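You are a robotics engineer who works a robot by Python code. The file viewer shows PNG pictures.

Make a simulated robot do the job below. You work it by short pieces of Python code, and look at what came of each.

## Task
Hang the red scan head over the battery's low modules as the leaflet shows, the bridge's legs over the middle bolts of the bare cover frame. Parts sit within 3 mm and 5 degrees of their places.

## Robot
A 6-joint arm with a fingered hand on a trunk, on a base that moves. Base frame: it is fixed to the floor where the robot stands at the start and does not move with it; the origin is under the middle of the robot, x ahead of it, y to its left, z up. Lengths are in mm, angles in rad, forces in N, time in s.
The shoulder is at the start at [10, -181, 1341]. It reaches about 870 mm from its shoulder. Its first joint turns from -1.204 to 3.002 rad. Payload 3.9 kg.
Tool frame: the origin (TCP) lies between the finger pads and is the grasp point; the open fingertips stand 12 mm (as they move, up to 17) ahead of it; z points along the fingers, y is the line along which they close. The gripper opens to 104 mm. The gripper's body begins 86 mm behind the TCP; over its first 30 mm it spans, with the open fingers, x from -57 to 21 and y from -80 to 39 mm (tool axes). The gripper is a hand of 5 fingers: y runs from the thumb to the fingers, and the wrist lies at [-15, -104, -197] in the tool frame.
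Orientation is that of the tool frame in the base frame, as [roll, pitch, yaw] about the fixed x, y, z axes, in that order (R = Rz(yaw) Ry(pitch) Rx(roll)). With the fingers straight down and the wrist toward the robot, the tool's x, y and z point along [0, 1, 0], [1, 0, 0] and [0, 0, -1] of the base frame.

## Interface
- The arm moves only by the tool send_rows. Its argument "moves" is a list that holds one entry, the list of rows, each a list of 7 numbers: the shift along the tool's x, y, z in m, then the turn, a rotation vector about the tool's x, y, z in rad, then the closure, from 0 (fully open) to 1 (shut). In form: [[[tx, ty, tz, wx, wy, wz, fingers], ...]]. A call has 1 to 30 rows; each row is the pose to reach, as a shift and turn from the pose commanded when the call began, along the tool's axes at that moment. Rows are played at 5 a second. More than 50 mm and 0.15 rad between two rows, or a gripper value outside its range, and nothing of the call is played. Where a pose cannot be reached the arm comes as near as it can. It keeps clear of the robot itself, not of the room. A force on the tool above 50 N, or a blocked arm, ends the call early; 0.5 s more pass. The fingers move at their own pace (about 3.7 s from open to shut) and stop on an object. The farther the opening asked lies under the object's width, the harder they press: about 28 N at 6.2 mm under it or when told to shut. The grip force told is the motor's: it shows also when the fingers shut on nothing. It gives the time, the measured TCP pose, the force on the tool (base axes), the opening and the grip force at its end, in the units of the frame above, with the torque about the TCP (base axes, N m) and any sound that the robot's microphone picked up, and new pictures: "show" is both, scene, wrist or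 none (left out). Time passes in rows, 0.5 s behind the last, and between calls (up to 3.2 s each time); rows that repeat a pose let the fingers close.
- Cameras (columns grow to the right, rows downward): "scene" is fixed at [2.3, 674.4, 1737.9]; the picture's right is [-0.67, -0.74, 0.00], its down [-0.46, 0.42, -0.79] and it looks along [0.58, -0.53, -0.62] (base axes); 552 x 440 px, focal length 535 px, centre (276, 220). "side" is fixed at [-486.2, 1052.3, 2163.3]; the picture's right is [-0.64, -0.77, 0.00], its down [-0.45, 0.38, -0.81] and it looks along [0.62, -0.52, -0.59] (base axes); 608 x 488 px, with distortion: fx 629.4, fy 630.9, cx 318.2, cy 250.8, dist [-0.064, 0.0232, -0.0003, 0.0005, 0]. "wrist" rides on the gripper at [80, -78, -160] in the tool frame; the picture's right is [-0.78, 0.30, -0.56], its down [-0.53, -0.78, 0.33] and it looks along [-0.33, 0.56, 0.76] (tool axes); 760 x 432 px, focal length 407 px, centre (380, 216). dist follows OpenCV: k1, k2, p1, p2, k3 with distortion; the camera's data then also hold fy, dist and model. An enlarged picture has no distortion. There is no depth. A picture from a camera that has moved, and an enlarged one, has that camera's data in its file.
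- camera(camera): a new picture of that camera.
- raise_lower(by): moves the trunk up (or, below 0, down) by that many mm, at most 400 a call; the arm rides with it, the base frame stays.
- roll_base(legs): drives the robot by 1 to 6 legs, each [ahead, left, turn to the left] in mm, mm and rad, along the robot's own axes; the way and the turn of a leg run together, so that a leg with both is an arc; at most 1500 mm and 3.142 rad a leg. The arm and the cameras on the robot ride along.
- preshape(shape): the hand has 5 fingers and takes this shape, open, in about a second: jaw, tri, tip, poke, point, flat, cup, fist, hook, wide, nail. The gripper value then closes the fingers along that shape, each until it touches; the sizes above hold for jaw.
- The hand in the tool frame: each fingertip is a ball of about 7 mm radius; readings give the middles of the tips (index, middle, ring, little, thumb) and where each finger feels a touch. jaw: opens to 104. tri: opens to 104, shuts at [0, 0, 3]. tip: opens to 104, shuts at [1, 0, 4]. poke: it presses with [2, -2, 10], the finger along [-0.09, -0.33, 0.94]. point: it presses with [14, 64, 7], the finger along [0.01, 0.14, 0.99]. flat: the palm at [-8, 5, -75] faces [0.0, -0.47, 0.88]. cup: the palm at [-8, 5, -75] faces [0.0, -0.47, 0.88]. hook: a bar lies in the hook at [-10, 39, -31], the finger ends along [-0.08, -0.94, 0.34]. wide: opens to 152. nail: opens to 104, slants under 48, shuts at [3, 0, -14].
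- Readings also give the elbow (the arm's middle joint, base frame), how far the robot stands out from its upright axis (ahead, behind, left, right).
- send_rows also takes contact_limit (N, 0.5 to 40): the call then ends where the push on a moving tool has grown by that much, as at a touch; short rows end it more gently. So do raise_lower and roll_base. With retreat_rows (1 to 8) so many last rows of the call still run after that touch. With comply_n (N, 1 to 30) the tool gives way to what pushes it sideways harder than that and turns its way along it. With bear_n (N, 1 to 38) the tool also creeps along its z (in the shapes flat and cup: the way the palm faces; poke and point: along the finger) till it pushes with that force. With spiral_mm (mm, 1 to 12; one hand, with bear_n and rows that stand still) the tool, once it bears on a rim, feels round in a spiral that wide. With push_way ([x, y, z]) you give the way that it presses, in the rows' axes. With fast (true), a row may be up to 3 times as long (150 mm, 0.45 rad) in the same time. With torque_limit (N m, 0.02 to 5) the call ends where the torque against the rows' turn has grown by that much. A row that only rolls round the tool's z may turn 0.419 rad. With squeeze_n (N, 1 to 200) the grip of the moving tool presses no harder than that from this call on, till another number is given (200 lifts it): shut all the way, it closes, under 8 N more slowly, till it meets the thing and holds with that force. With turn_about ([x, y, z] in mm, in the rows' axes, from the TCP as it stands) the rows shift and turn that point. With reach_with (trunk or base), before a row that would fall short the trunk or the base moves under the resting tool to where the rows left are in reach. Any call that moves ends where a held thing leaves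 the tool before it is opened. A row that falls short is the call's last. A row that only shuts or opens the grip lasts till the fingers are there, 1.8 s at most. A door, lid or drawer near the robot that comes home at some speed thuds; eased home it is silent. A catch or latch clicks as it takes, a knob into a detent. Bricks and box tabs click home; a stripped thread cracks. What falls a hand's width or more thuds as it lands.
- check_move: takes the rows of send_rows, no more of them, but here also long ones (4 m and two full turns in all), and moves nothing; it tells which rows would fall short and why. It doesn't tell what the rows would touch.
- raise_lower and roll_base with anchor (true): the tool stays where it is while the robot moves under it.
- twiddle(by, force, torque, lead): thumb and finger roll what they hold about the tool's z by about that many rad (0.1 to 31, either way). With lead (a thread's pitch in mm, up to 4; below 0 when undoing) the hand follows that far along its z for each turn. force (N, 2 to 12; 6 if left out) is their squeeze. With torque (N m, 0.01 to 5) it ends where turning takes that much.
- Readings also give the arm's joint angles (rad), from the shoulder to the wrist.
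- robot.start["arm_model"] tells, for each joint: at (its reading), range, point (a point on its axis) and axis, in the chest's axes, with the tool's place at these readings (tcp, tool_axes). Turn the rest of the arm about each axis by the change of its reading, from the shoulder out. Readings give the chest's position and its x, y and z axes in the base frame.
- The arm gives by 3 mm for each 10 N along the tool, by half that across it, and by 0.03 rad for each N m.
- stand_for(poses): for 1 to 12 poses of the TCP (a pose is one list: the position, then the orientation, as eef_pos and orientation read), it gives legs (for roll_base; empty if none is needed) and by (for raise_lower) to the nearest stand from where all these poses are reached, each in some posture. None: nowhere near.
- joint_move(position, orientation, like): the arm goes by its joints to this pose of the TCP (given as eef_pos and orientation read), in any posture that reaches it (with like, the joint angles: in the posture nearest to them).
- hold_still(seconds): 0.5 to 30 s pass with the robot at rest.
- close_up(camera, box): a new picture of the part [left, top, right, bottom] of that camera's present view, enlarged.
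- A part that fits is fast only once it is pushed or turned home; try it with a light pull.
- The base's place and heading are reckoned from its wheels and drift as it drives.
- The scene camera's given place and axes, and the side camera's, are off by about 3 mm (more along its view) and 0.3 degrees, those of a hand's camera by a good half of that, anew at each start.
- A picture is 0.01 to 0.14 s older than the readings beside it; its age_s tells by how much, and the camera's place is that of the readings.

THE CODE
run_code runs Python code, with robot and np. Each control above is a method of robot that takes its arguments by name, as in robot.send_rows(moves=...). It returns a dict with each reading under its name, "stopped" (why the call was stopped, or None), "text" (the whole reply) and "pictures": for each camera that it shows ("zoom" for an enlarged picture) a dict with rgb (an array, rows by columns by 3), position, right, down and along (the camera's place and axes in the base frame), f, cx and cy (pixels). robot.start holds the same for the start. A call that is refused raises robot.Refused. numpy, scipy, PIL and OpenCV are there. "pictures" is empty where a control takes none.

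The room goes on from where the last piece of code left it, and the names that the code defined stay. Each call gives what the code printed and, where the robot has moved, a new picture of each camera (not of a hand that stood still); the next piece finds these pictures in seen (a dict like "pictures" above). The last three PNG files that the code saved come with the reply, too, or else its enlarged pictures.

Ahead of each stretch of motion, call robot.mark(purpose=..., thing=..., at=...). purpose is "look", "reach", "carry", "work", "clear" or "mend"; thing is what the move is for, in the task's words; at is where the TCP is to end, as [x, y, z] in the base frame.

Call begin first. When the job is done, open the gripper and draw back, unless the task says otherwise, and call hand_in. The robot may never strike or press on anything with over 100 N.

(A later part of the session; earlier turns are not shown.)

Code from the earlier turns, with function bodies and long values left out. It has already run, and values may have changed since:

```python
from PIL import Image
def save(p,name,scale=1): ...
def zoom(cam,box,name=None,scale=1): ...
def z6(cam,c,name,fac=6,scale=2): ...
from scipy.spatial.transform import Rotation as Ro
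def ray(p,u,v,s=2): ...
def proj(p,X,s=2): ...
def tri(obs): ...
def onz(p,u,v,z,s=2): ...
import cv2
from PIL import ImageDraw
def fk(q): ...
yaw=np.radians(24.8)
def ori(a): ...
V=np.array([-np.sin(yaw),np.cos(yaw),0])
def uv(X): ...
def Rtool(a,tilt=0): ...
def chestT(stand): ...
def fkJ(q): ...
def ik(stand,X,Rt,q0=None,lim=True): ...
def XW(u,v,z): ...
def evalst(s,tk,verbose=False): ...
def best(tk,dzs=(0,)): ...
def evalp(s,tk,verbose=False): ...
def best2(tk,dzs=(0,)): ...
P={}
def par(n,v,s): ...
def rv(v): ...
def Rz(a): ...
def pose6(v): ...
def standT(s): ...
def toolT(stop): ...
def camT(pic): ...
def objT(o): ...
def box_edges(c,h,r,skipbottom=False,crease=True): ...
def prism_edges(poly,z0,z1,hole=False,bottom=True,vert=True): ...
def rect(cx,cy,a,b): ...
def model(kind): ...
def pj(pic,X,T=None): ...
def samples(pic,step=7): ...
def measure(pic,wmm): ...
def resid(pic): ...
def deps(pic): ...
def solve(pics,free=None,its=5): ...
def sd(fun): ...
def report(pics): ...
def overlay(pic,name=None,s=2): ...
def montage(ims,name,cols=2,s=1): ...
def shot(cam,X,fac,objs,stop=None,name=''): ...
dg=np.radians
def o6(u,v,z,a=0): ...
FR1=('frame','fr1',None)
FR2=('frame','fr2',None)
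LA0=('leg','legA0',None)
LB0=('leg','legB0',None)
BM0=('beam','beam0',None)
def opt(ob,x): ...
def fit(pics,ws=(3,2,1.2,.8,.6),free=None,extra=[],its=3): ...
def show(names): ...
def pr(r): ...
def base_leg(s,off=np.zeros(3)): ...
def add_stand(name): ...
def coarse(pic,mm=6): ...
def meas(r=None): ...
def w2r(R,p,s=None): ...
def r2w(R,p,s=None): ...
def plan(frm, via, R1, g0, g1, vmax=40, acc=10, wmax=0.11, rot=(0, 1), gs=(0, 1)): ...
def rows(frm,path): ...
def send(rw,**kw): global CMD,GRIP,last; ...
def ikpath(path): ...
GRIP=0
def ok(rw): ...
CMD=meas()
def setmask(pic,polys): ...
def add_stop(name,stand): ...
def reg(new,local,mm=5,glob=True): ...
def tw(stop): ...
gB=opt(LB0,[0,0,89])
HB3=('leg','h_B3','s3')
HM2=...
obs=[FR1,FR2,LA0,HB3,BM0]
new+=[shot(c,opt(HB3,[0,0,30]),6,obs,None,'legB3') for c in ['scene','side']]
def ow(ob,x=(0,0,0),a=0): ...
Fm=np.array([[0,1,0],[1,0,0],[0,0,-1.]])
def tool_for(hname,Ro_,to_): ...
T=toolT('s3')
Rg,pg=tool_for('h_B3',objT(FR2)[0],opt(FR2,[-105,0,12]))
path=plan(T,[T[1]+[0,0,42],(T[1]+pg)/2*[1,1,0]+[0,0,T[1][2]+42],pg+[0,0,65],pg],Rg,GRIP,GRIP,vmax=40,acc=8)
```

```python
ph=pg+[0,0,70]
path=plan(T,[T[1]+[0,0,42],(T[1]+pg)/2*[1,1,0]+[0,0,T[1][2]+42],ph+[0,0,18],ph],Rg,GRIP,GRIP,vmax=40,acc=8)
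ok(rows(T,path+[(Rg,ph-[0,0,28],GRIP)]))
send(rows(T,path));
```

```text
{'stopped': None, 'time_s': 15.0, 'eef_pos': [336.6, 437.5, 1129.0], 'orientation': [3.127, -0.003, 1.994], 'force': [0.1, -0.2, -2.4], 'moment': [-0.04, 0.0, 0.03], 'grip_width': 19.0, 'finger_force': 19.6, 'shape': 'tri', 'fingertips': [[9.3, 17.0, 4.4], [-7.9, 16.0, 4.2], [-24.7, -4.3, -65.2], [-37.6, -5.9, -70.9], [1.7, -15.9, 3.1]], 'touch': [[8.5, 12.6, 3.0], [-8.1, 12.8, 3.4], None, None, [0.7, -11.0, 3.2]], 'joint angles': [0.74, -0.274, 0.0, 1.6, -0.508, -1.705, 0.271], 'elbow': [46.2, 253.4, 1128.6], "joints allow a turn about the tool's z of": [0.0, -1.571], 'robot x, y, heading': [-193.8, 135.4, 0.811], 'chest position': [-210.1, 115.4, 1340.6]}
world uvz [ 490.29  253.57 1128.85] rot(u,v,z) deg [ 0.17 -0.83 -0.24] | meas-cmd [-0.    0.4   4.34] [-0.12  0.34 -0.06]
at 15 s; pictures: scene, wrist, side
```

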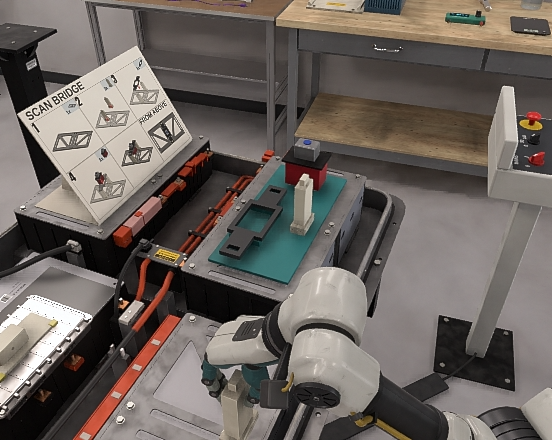

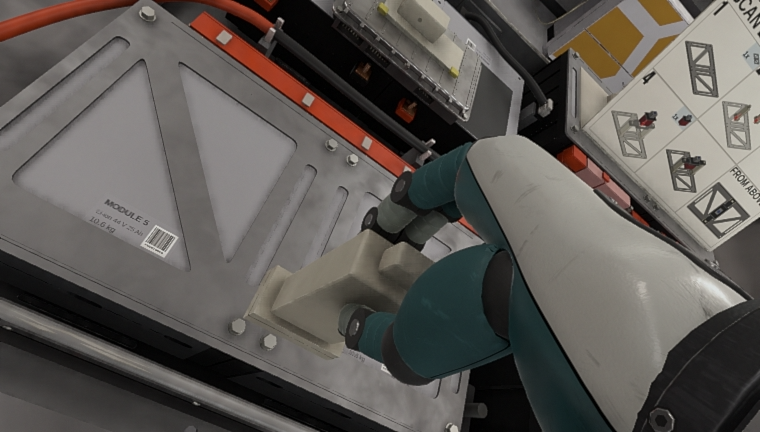

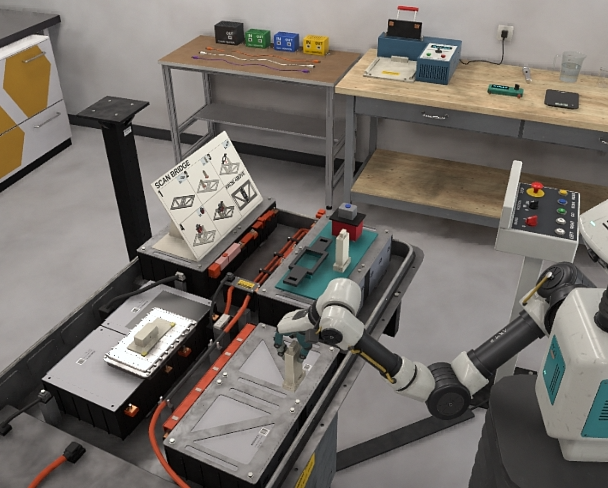

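```python
f4=add_stop('s4','1')
def held(kind,name,stop,prev,s=(1.5,1.5,1.5,.015,.015,.015)):
    par(name,P[prev],s);return (kind,name,stop)
HB4=held('leg','h_B4','s4','h_B3')
obs=[FR2,HB4]
new=[shot('wrist',X,f,obs,'s4',nm) for nm,X,f in [('leg',opt(HB4,[0,0,35]),2.8),('n',opt(FR2,[-90,0,0]),6),('f',opt(FR2,[80,0,0]),6),('fl',opt(FR2,[105,217,0]),6)]]
for p in new: setmask(p,HM2)
new+=[shot(c,opt(HB4,[0,0,10]),6,obs,None,'legB4') for c in ['scene','side']]
reg(new,['n_s4','h_B4'],mm=4);show(['cam_wrist','st_1','n_s1','n_s2','n_s3','n_s4','h_B3','h_B4','fr2']);tw('s4');ow(HB4);print('target',uv(opt(FR2,[-105,0,0])))
montage([overlay(p,s=1) for p in new[:2]+new[-2:]],'a.png')
def rect_img(pic,ob,z,xr,yr,res=0.25):
    xs=np.arange(xr[1],xr[0],-res);ys=np.arange(yr[1],yr[0],-res);G=np.stack([*np.meshgrid(xs,ys,indexing='ij'),np.full((len(xs),len(ys)),z)],-1)
    R,t=objT(ob);q=pj(pic,G@R.T+t)[0]-.5
    im=Image.fromarray(cv2.remap(np.asarray(pic['p']['rgb']).astype(np.uint8),q[...,0].astype(np.float32),q[...,1].astype(np.float32),cv2.INTER_CUBIC));d=ImageDraw.Draw(im)
    for x in range(int(np.ceil(xr[0]/20)*20),int(xr[1]),20):
        for y in range(int(np.ceil(yr[0]/20)*20),int(yr[1]),20):
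            a,b=(yr[1]-y)/res,(xr[1]-x)/res;d.line([a-3,b,a+3,b],fill=(255,0,0));d.line([a,b-3,a,b+3],fill=(255,0,0))
    return im
rect_img(f4,FR2,-7,(-140,140),(-60,240)).save('b.png')
```

```text
stop s4 vs reading [-2.31  0.04 -0.59] [0.34 1.   1.13]
wr:leg {'fr2': (-1, 1), 'h_B4': (-3, -2)}; wr:n {'fr2': (-2, 3), 'h_B4': (23, -23)}; wr:f {'fr2': (-2, 3)}; wr:fl {'fr2': (-3, 4)}; sc:legB4 {'h_B4': (0, 1)}; si:legB4 {'fr2': (0, 1), 'h_B4': (-1, 1)}; 
wr:leg 108 med 0.35 out 0.06 | wr:n 92 med 0.33 out 0.03 | wr:f 36 med 0.46 out 0.03 | wr:fl 28 med 0.30 out 0.00 | sc:legB4 107 med 0.46 out 0.16 | si:legB4 103 med 0.50 out 0.04 | 
wr:leg 108 med 0.38 out 0.04 | wr:n 92 med 0.30 out 0.03 | wr:f 36 med 0.47 out 0.03 | wr:fl 28 med 0.27 out 0.00 | sc:legB4 107 med 0.50 out 0.16 | si:legB4 103 med 0.38 out 0.03 | 
cam_wrist [-0.74  1.08  0.39] [0.113, -0.109, 0.168]
st_1 [ 3.66 -4.49 -0.13] [0.001, 0.002, 0.313]
n_s1 [ 0.22 -0.53 -0.24] [-0.005, -0.063, -0.024]
n_s2 [-0.68  0.67  0.61] [0.118, 0.03, 0.008]
n_s3 [ 0.3  -0.12 -1.44] [0.002, -0.012, 0.031]
n_s4 [ 0.18 -0.03  0.12] [0.061, -0.042, -0.016]
h_B3 [ -0.37  -0.44 -88.05] [-0.51  1.18 -0.01]
h_B4 [  0.03   0.37 -88.19] [-0.09  0.75 -0.07]
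fr2 [594.47 255.35 958.37] tilt(u,v) [ 0. -0.] yaw 0.00
s4 tool world uvz [ 488.31  254.54 1128.38] rot(u,v,z) [ 0.25 -0.85 -0.19]
h_B4 world [ 489.65  255.29 1040.2 ] rot(u,v,z) [ 0.17 -0.11 -0.26]
target [489.47 255.35 958.36]
at 15 s; pictures: a.png, b.png
```

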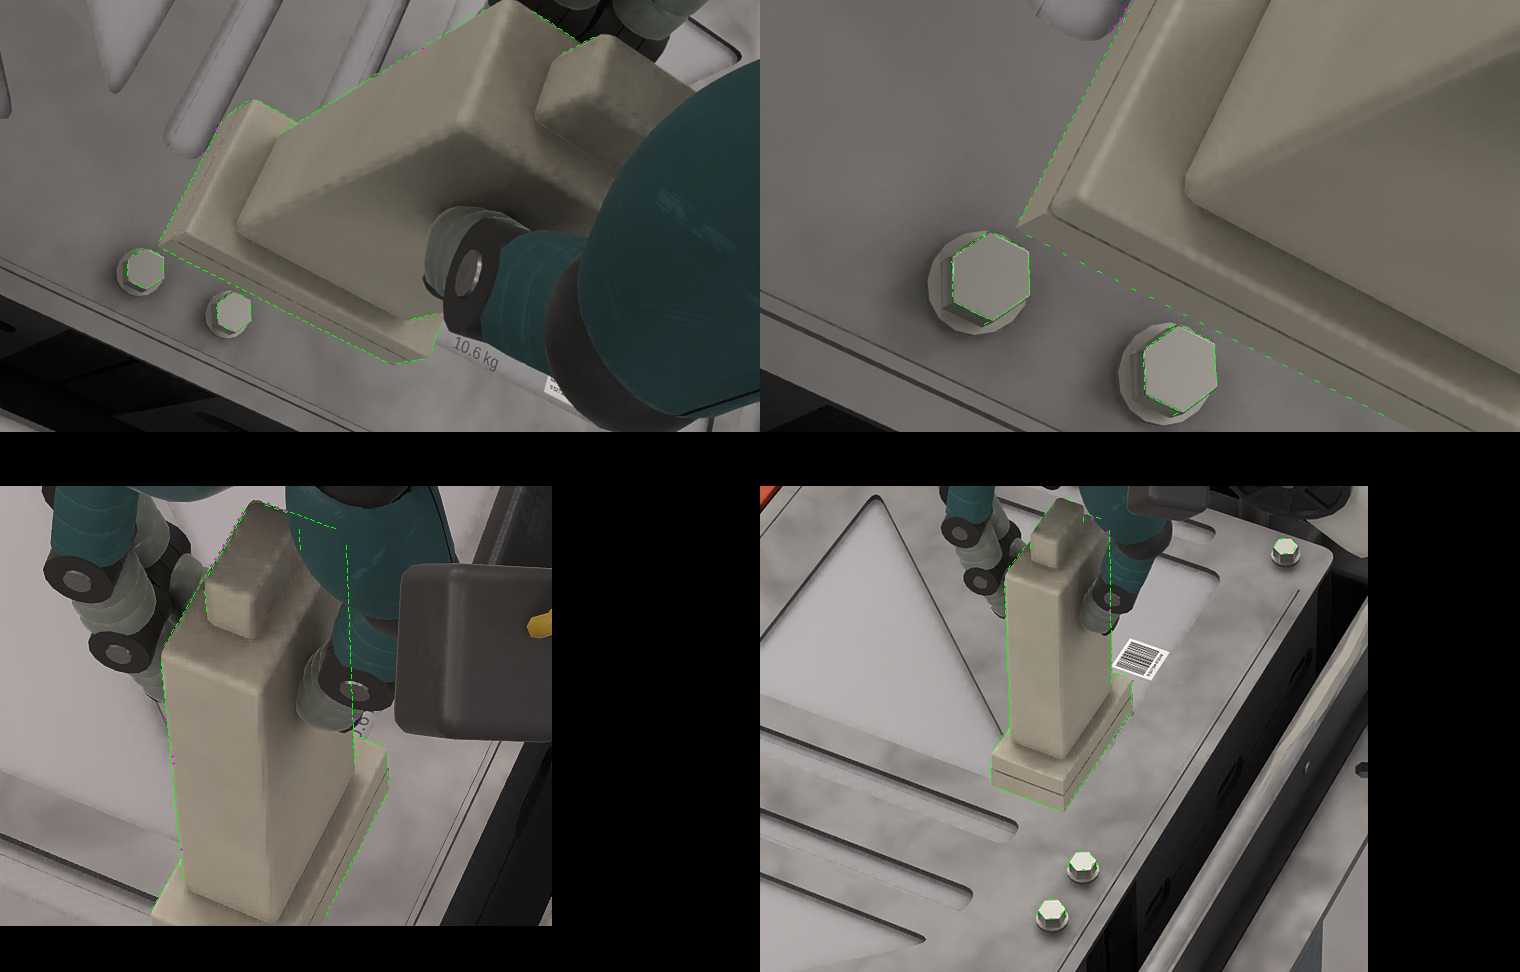

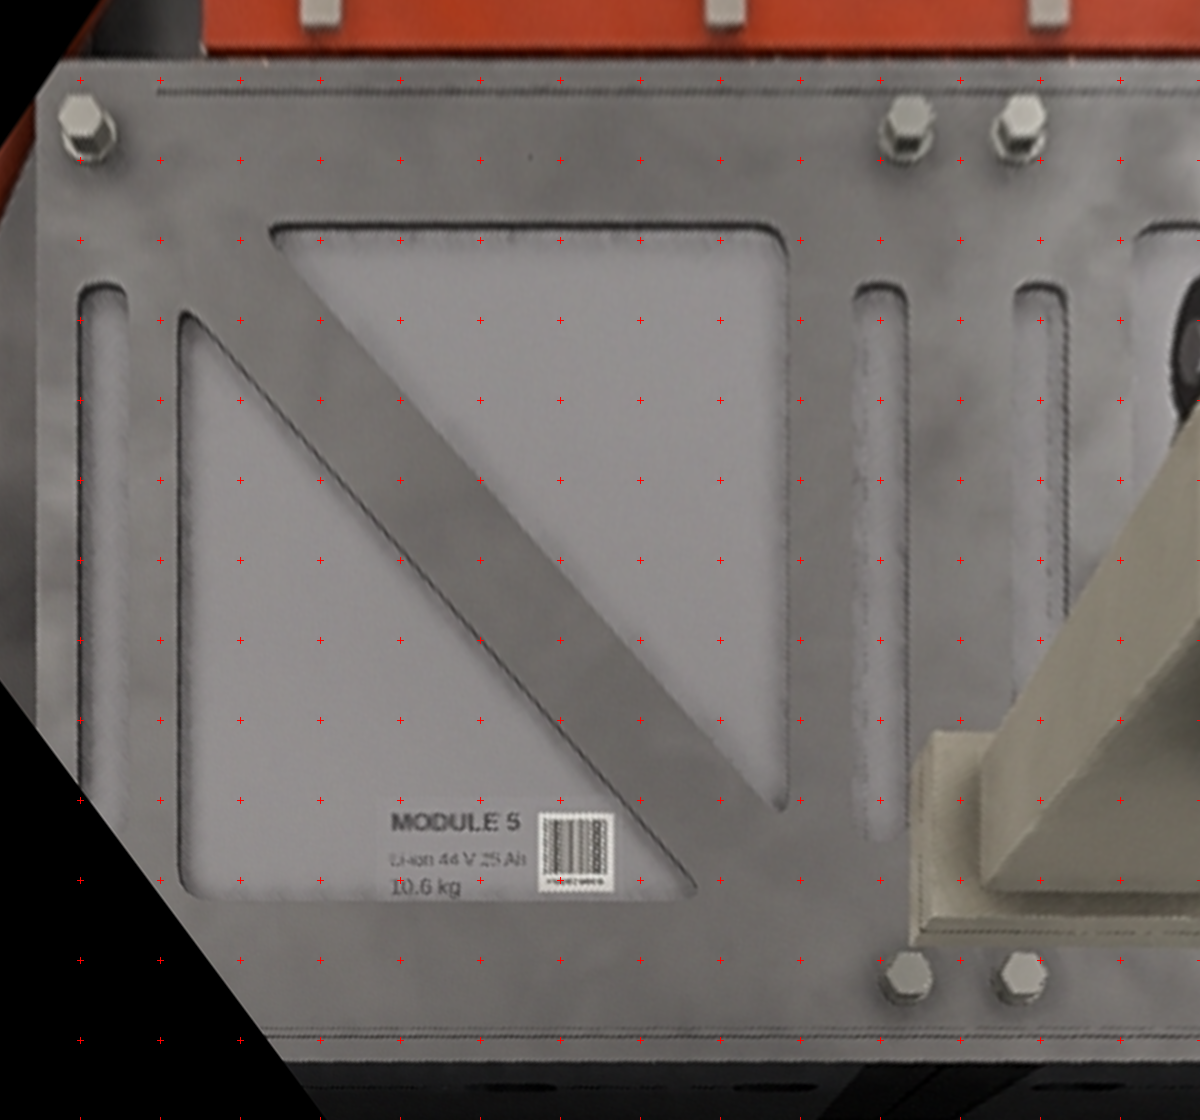

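```python
last=robot.raise_lower(by=-72);pr(last);CMD=(CMD[0],CMD[1]-[0,0,72])
f5=add_stop('s5','1')
HB5=held('leg','h_B5','s5','h_B4',(.3,.3,.3,.003,.003,.003))
obs=[FR2,HB5]
new=[shot('wrist',X,f,obs,'s5',nm) for nm,X,f in [('leg',opt(HB5,[0,0,45]),2.8),('f',opt(FR2,[90,0,0]),6)]]
for p in new: setmask(p,HM2)
new+=[shot(c,opt(HB5,[0,0,40]),6,obs,None,'legB5') for c in ['scene','side']]
reg(new,['n_s5','h_B5'],mm=4);show(['cam_wrist','st_1','n_s4','n_s5','h_B4','h_B5','fr2']);tw('s5');ow(HB5);print('target',uv(opt(FR2,[-105,0,0])))
def rel(ob,x,ob2,x2,a=0):
    f=lambda:np.r_[uv(opt(ob,x)-opt(ob2,x2)),np.degrees(uv(Ro.from_matrix(objT(ob)[0]@(objT(ob2)[0]@Rz(a)).T).as_rotvec()))]
    v,s=sd(f);print(ob[1],x,'vs',ob2[1],x2,v,'+-',s)
rel(HB5,[0,0,0],FR2,[-105,0,0])
montage([overlay(p,s=1) for p in new[:2]+new[-2:]],'a.png')
```

```text
{'stopped': None, 'time_s': 16.5, 'eef_pos': [336.0, 436.0, 1056.6], 'orientation': [3.122, -0.005, 1.994], 'force': [0.2, 0.6, -1.6], 'moment': [0.0, 0.02, 0.0], 'grip_width': 18.9, 'finger_force': 19.8, 'shape': 'tri', 'fingertips': [[9.3, 17.0, 4.4], [-7.9, 16.0, 4.2], [-24.7, -4.3, -65.2], [-37.6, -5.9, -70.9], [1.7, -15.9, 3.1]], 'touch': [[9.6, 13.0, 4.0], [-8.0, 12.9, 3.8], None, None, [0.7, -10.9, 3.0]], 'joint angles': [0.749, -0.281, 0.0, 1.628, -0.517, -1.716, 0.26], 'elbow': [44.2, 254.4, 1051.0], 'robot x, y, heading': [-193.8, 135.4, 0.811], 'chest position': [-206.6, 120.1, 1267.8]}
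stop s5 vs reading [-1.8   1.56  0.78] [-0.92  2.17  1.18]
wr:leg {'h_B5': (1, 0)}; wr:f {'fr2': (1, 1)}; sc:legB5 {'h_B5': (-2, 0)}; si:legB5 {'h_B5': (-1, 0)}; 
wr:leg 107 med 0.23 out 0.05 | wr:f 44 med 0.32 out 0.05 | sc:legB5 45 med 0.33 out 0.07 | si:legB5 71 med 0.91 out 0.11 | 
wr:leg 107 med 0.25 out 0.05 | wr:f 44 med 0.31 out 0.05 | sc:legB5 45 med 0.31 out 0.07 | si:legB5 71 med 0.88 out 0.11 | 
cam_wrist [-0.67  1.14  0.2 ] [0.107, -0.145, 0.144]
st_1 [ 3.64 -4.02 -0.13] [0.002, 0.002, 0.285]
n_s4 [ 0.03 -0.16  0.11] [0.064, -0.077, -0.01]
n_s5 [ 0.24  0.18 -0.  ] [0.035, 0.092, -0.044]
h_B4 [ -0.22   0.44 -88.05] [-0.06  0.78 -0.04]
h_B5 [  0.05   0.38 -88.2 ] [-0.1   0.6  -0.15]
fr2 [594.29 255.48 958.47] tilt(u,v) [ 0. -0.] yaw 0.00
s5 tool world uvz [ 488.57  254.89 1057.23] rot(u,v,z) [ 0.36 -0.92 -0.25]
h_B5 world [490.04 255.82 969.05] rot(u,v,z) [ 0.26 -0.31 -0.4 ]
target [489.29 255.47 958.47]
h_B5 [0, 0, 0] vs fr2 [-105, 0, 0] [ 0.75  0.35 10.58  0.26 -0.31 -0.41] +- [0.14 0.18 0.29 0.05 0.04 0.08]
at 16 s; pictures: scene, wrist, side, a.png
```

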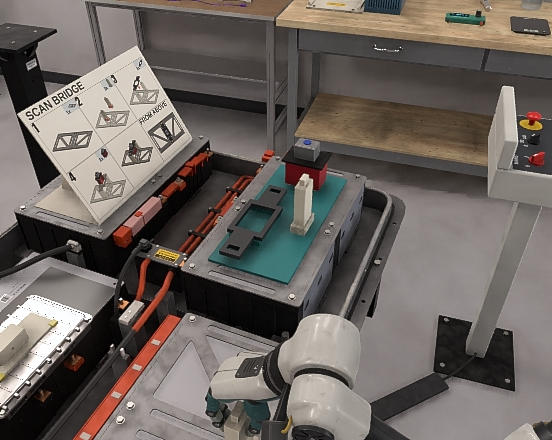

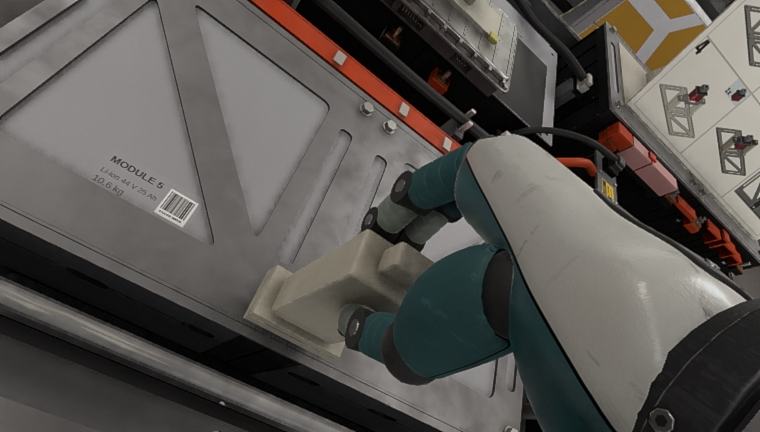

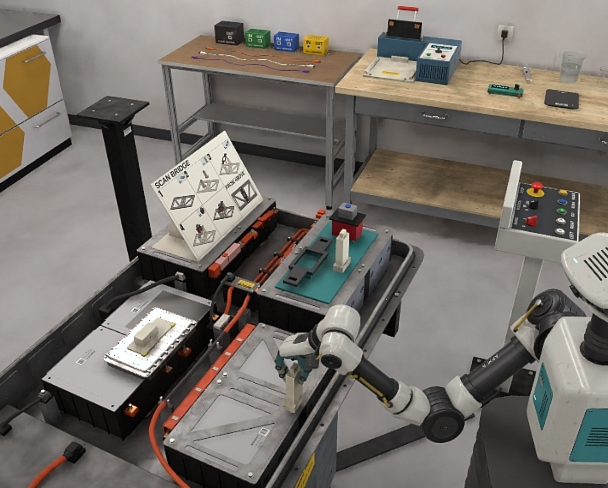

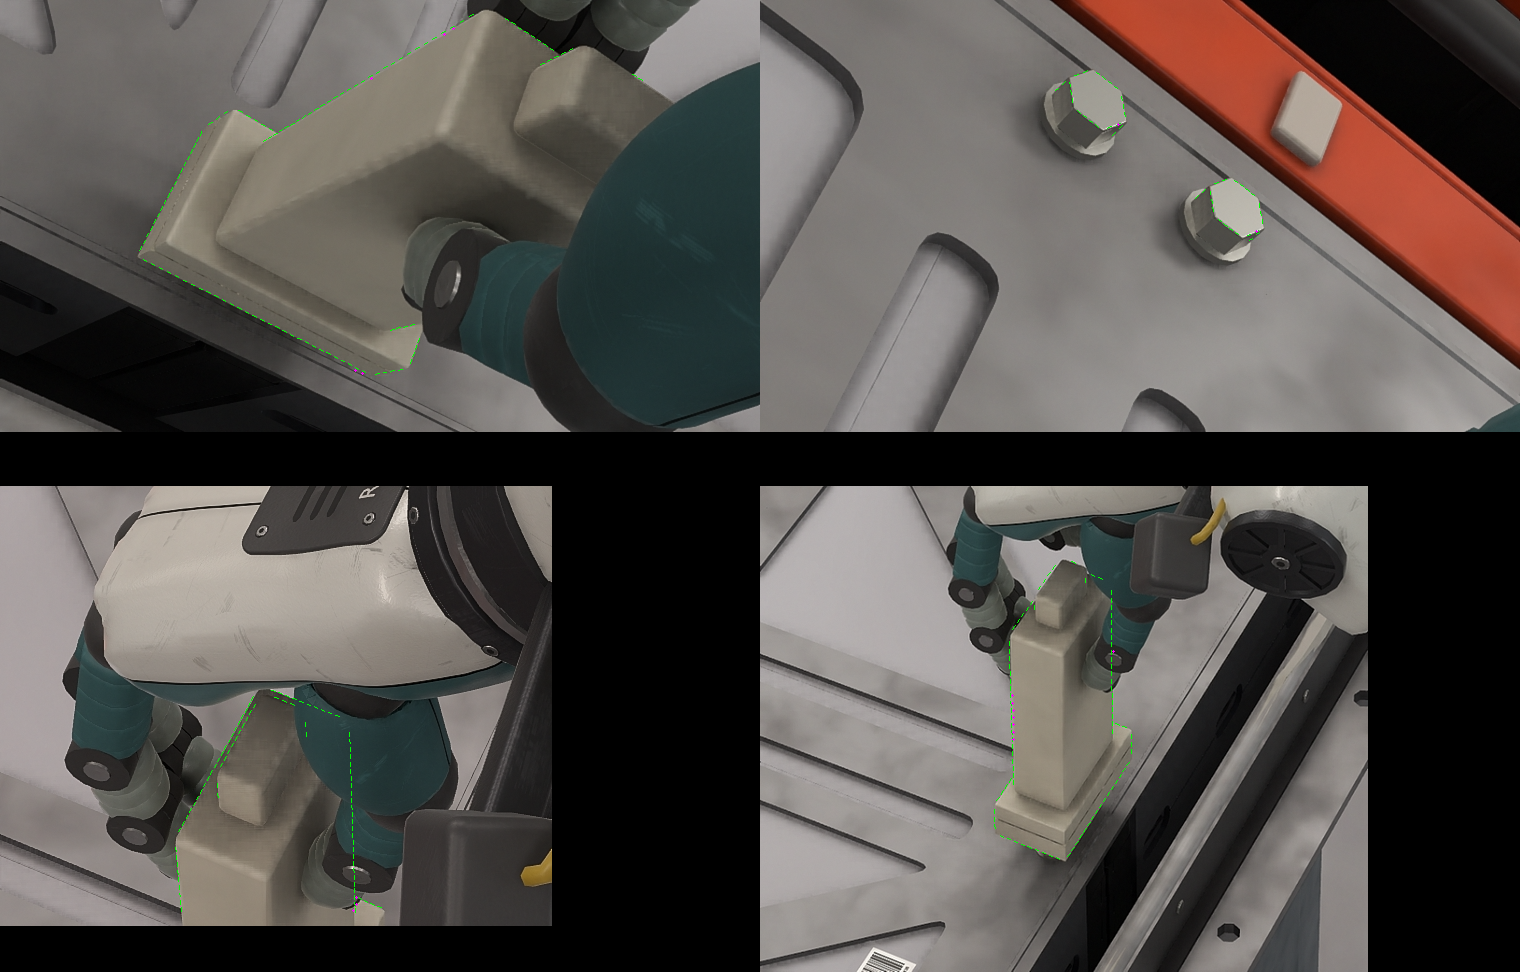

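```python
T=toolT('s5')
Rg,pg=tool_for('h_B5',objT(FR2)[0],opt(FR2,[-105,0,0]))
path=[(Rg,pg+[0,0,z],GRIP) for z in [7,4,1.5,-0.5,-2.5,-4.5,-6,-7.5,-8.5,-9.5,-10.5,-11.5]]
send(ok(rows(T,path)),contact_limit=5);print('tcp z with foot at bolt tops',pg[2])
```

```text
{'stopped': "stopped in row 11: the force on the tool changed by as much as was asked; the commanded pose now lies on the row's line, as far along as the tool got", 'time_s': 19.2, 'eef_pos': [335.7, 437.0, 1040.0], 'orientation': [3.126, -0.006, 2.001], 'force': [0.0, 0.1, -0.8], 'moment': [0.0, 0.0, 0.02], 'grip_width': 19.4, 'finger_force': 20.2, 'shape': 'tri', 'fingertips': [[8.9, 17.7, 4.5], [-9.2, 16.4, 2.7], [-24.7, -4.3, -65.2], [-37.6, -5.9, -70.9], [1.7, -15.9, 3.1]], 'touch': [[8.4, 13.5, 4.2], [-9.0, 12.9, 3.7], None, None, [0.8, -10.8, 3.5]], 'joint angles': [0.714, -0.278, 0.0, 1.621, -0.503, -1.677, 0.265], 'elbow': [37.7, 245.5, 1046.9], "joints allow a turn about the tool's z of": [0.0, -1.745], 'robot x, y, heading': [-193.8, 135.4, 0.811], 'chest position': [-207.0, 119.9, 1268.0], 'stopped in row 11': "the force on the tool changed by as much as was asked; the commanded pose now lies on the row's line, as far along as the tool got"}
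world uvz [ 489.41  253.69 1039.86] rot(u,v,z) deg [ 0.35 -0.89  0.13] | meas-cmd [-0.86  0.31  9.41] [ 0.32 -0.04 -0.06]
tcp z with foot at bolt tops 1046.6651687404824
at 19 s; pictures: scene, wrist, side
```

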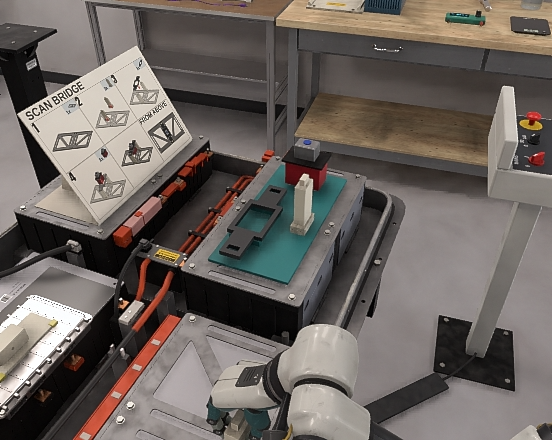

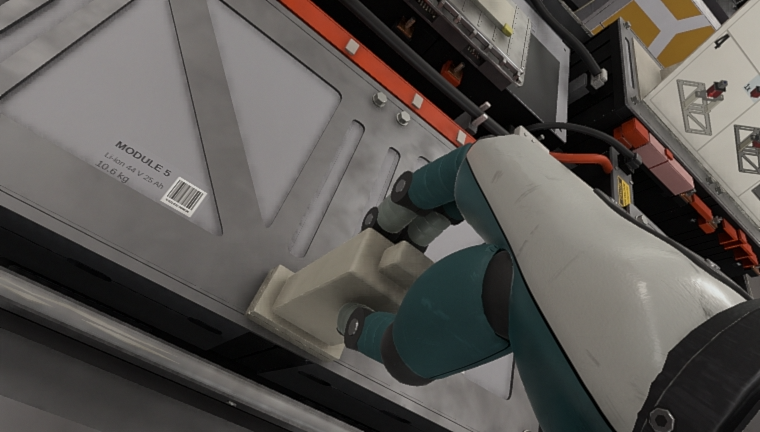

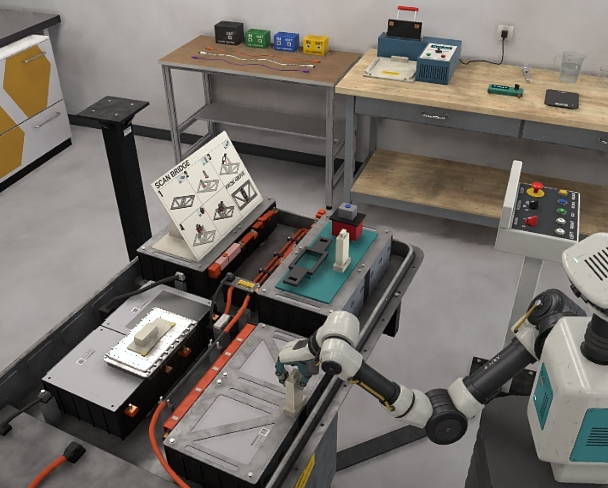

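```python
f6=add_stop('s6','1')
HB6=held('leg','h_B6','s6','h_B5')
obs=[FR2,HB6]
new=[shot('wrist',X,f,obs,'s6',nm) for nm,X,f in [('leg',opt(HB6,[0,0,45]),2.8),('f',opt(FR2,[90,0,0]),6),('foot',opt(HB6,[-5,0,5]),4.5)]]
for p in new: setmask(p,HM2)
new+=[shot(c,opt(HB6,[0,0,40]),6,obs,None,'legB6') for c in ['scene','side']]
reg(new,['n_s6','h_B6'],mm=3);show(['cam_wrist','st_1','n_s5','n_s6','h_B5','h_B6','fr2']);tw('s6');ow(HB6)
rel(HB6,[0,0,0],FR2,[-105,0,0])
save(new[2]['p'],'a.png',2);save(new[-1]['p'],'b.png',2);overlay(new[1],'c.png')
```

```text
stop s6 vs reading [-1.73  1.12 -0.64] [-0.78  0.41  3.13]
wr:leg {'h_B6': (4, -1)}; wr:f {'fr2': (0, 1)}; wr:foot {'h_B6': (-3, 8)}; sc:legB6 {'h_B6': (-2, -2)}; si:legB6 {'h_B6': (-1, -1)}; 
wr:leg 96 med 0.33 out 0.02 | wr:f 44 med 0.27 out 0.02 | wr:foot 68 med 0.42 out 0.03 | sc:legB6 38 med 0.64 out 0.03 | si:legB6 74 med 0.52 out 0.01 | 
wr:leg 96 med 0.33 out 0.02 | wr:f 44 med 0.26 out 0.02 | wr:foot 68 med 0.42 out 0.03 | sc:legB6 38 med 0.58 out 0.03 | si:legB6 74 med 0.49 out 0.01 | 
cam_wrist [-0.69  1.21  0.24] [0.127, -0.155, 0.131]
st_1 [ 3.58 -3.9  -0.14] [0.002, 0.001, 0.273]
n_s5 [0.21 0.13 0.01] [0.028, 0.092, -0.046]
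n_s6 [ 0.04  0.04 -0.21] [0.05, -0.02, -0.002]
h_B5 [  0.07   0.4  -88.21] [-0.09  0.6  -0.14]
h_B6 [ -0.36  -0.1  -87.96] [-0.41  0.86 -2.84]
fr2 [594.24 255.51 958.44] tilt(u,v) [ 0. -0.] yaw 0.01
s6 tool world uvz [ 488.36  255.46 1039.  ] rot(u,v,z) [ 0.35 -0.89  0.3 ]
h_B6 world [489.37 255.91 951.05] rot(u,v,z) [-0.05 -0.04 -2.54]
h_B6 [0, 0, 0] vs fr2 [-105, 0, 0] [ 0.12  0.42 -7.39 -0.05 -0.03 -2.55] +- [0.13 0.18 0.26 0.05 0.04 0.07]
at 19 s; pictures: a.png, b.png, c.png
```

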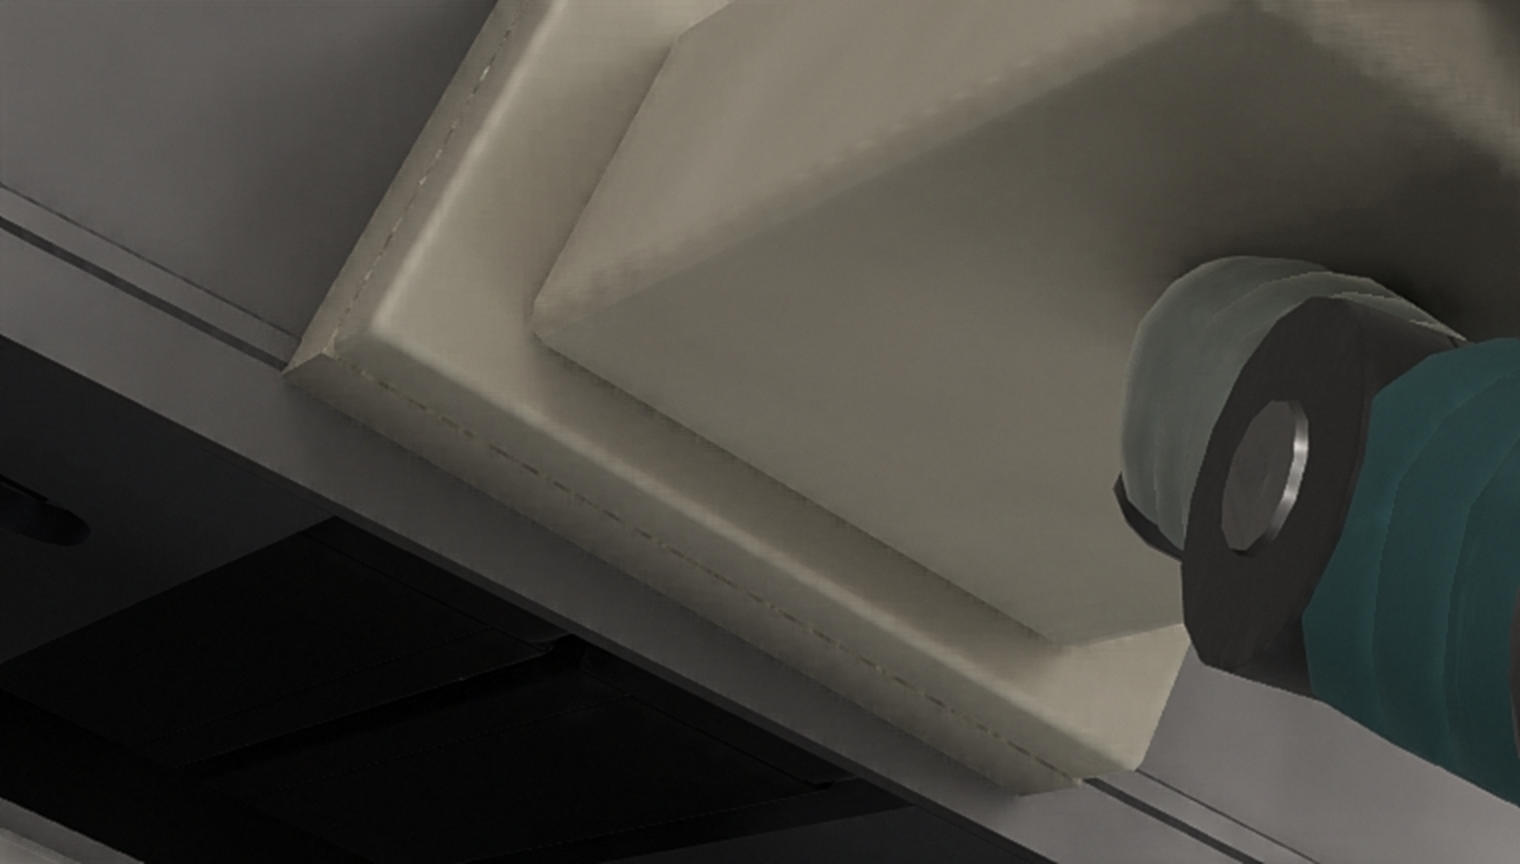

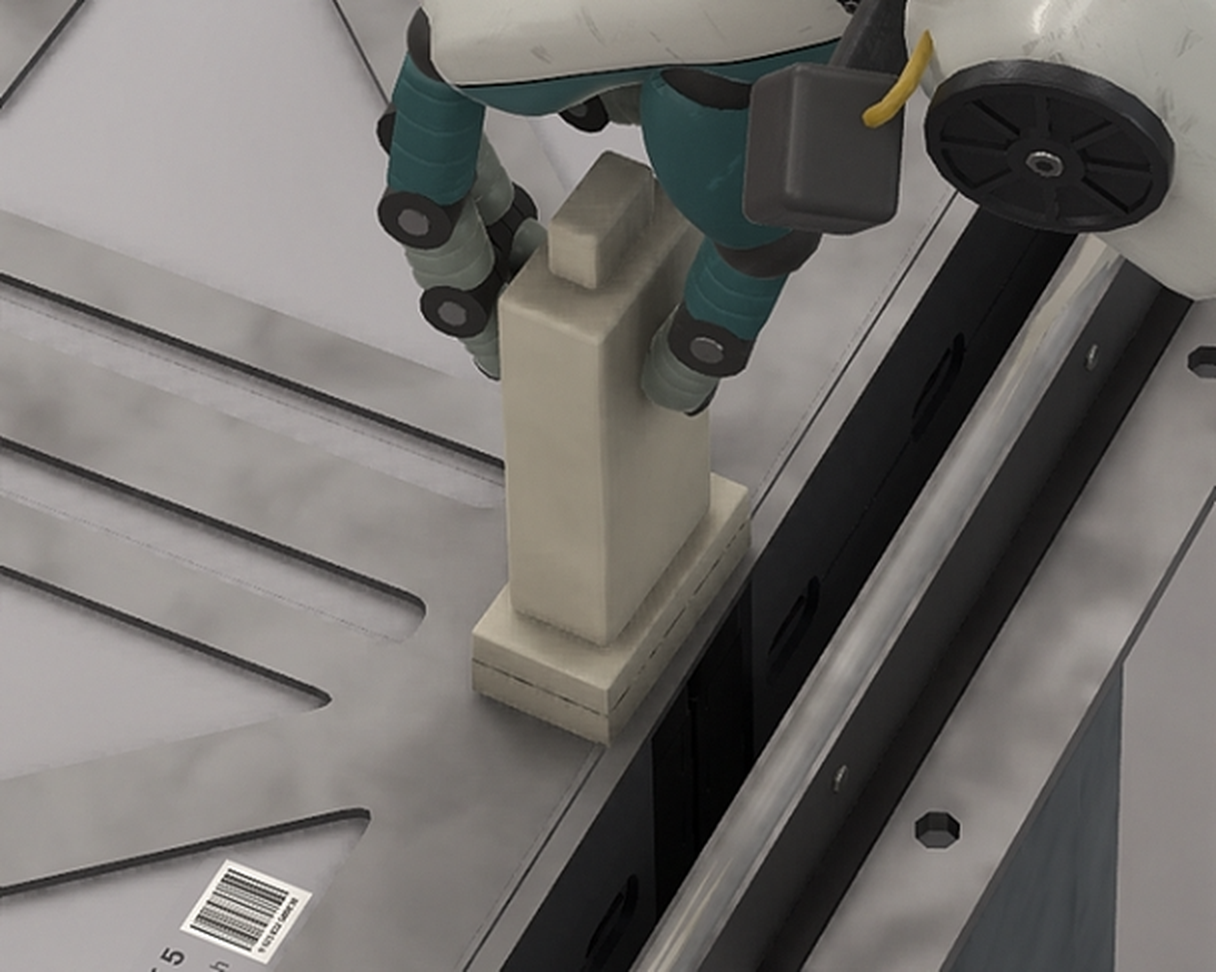

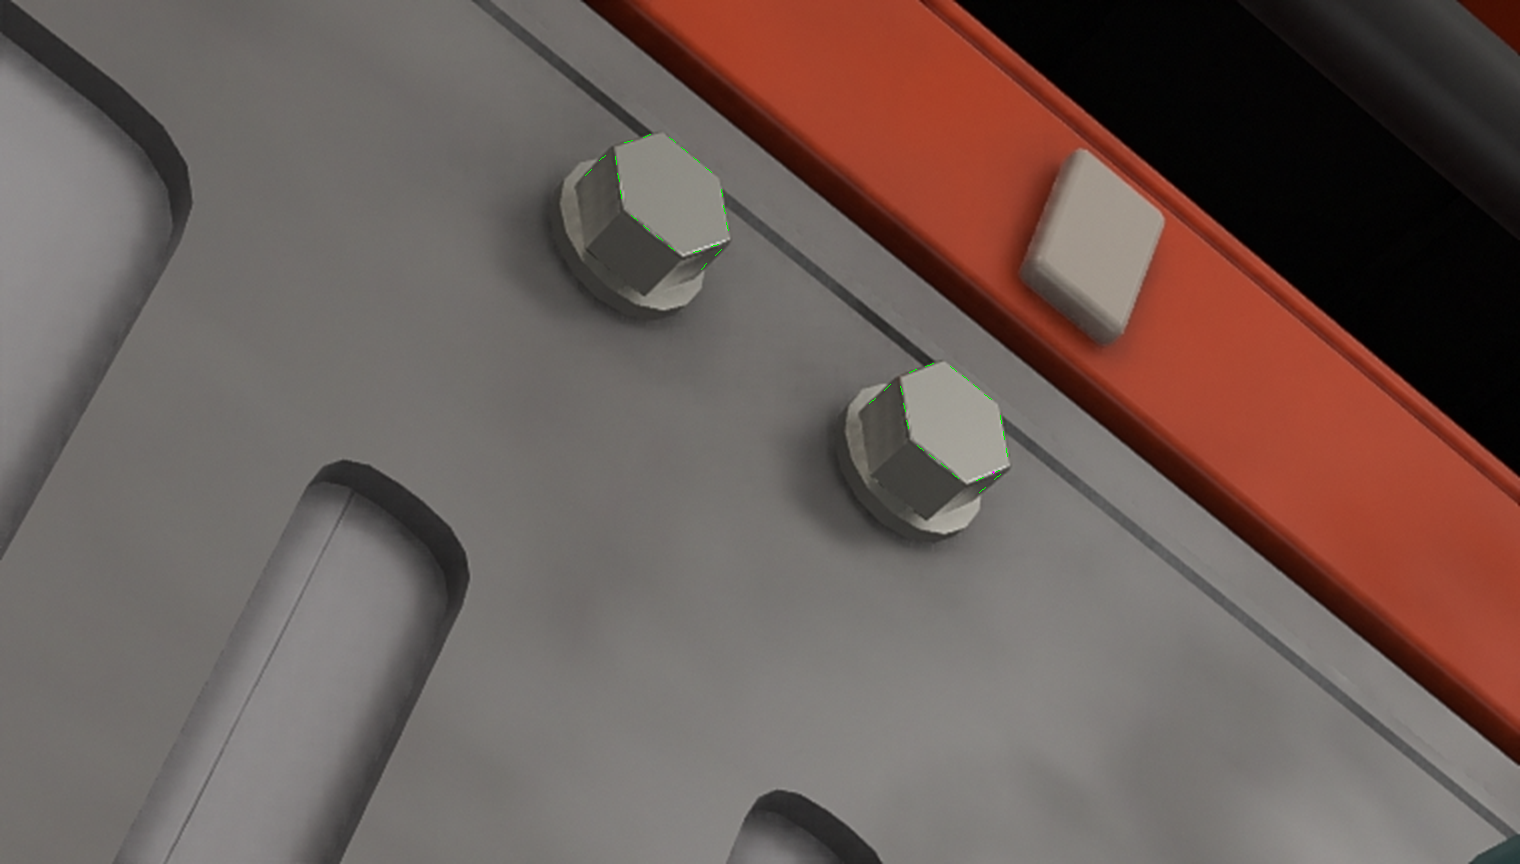

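```python
T=toolT('s6');c=opt(HB6,[0,0,0])
path=[(Rz(dg(a))@T[0],c+Rz(dg(a))@(T[1]-c)-V*0.3*a/2.5,GRIP) for a in [0.8,1.7,2.5]]
send(ok(rows(T,path)))
f7=add_stop('s7','1')
HB7=held('leg','h_B7','s7','h_B6',(1.5,1.5,1.5,.015,.015,.04))
obs=[FR2,HB7]
new=[shot('wrist',X,f,obs,'s7',nm) for nm,X,f in [('leg',opt(HB7,[0,0,45]),2.8),('f',opt(FR2,[90,0,0]),6),('foot',opt(HB7,[-5,0,5]),4.5)]]
for p in new: setmask(p,HM2)
new+=[shot(c,opt(HB7,[0,0,40]),6,obs,None,'legB7') for c in ['scene','side']]
reg(new,['n_s7','h_B7'],mm=2);show(['cam_wrist','st_1','n_s6','n_s7','h_B6','h_B7','fr2']);tw('s7');ow(HB7)
rel(HB7,[0,0,0],FR2,[-105,0,0])
overlay(new[2],'a.png')
```

```text
{'stopped': None, 'time_s': 20.0, 'eef_pos': [334.9, 436.7, 1039.8], 'orientation': [3.127, -0.002, 2.048], 'force': [-0.8, -0.4, 0.2], 'moment': [-0.02, 0.01, -0.01], 'grip_width': 19.3, 'finger_force': 20.1, 'shape': 'tri', 'fingertips': [[9.1, 18.0, 4.0], [-9.2, 16.4, 2.7], [-24.7, -4.3, -65.2], [-37.6, -5.9, -70.9], [1.7, -15.9, 3.1]], 'touch': [[8.4, 13.1, 3.8], [-8.4, 12.6, 3.3], None, None, [1.4, -11.6, 3.5]], 'joint angles': [0.712, -0.265, 0.0, 1.635, -0.468, -1.682, 0.225], 'elbow': [43.9, 244.3, 1042.0], "joints allow a turn about the tool's z of": [0.0, -1.571], 'robot x, y, heading': [-193.8, 135.4, 0.811], 'chest position': [-206.9, 119.8, 1268.0]}
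world uvz [ 488.56  253.76 1039.66] rot(u,v,z) deg [ 0.14 -0.83  2.81] | meas-cmd [-1.73  0.71  9.21] [0.08 0.01 0.13]
stop s7 vs reading [-0.98  0.39 -0.92] [-1.16  1.5   1.75]
wr:leg {'h_B7': (0, 0)}; wr:f {'fr2': (-3, 4)}; wr:foot {'h_B7': (-1, -1)}; sc:legB7 {'h_B7': (-1, 0)}; si:legB7 {'h_B7': (-1, 0)}; 
wr:leg 97 med 0.30 out 0.04 | wr:f 44 med 0.27 out 0.02 | wr:foot 62 med 0.34 out 0.02 | sc:legB7 37 med 0.88 out 0.03 | si:legB7 76 med 0.48 out 0.07 | 
wr:leg 97 med 0.29 out 0.05 | wr:f 44 med 0.27 out 0.02 | wr:foot 62 med 0.30 out 0.02 | sc:legB7 37 med 0.86 out 0.03 | si:legB7 76 med 0.44 out 0.07 | 
cam_wrist [-0.71  1.27  0.25] [0.137, -0.153, 0.137]
st_1 [ 3.58 -3.8  -0.14] [0.002, 0.001, 0.267]
n_s6 [ 0.01  0.02 -0.23] [0.043, -0.011, 0.002]
n_s7 [0.13 0.16 0.19] [0.075, -0.063, -0.027]
h_B6 [ -0.36  -0.1  -87.95] [-0.4   0.84 -2.83]
h_B7 [ -0.33   0.1  -87.99] [-0.2   0.81 -2.73]
fr2 [594.23 255.51 958.39] tilt(u,v) [ 0. -0.] yaw 0.01
s7 tool world uvz [ 488.06  254.64 1038.93] rot(u,v,z) [ 0.16 -0.82  2.88]
h_B7 world [488.97 254.99 950.94] rot(u,v,z) [-0.06 -0.01  0.15]
h_B7 [0, 0, 0] vs fr2 [-105, 0, 0] [-0.26 -0.5  -7.44 -0.06 -0.01  0.14] +- [0.13 0.19 0.27 0.05 0.04 0.08]
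at 20 s; pictures: scene, wrist, side, a.png
```

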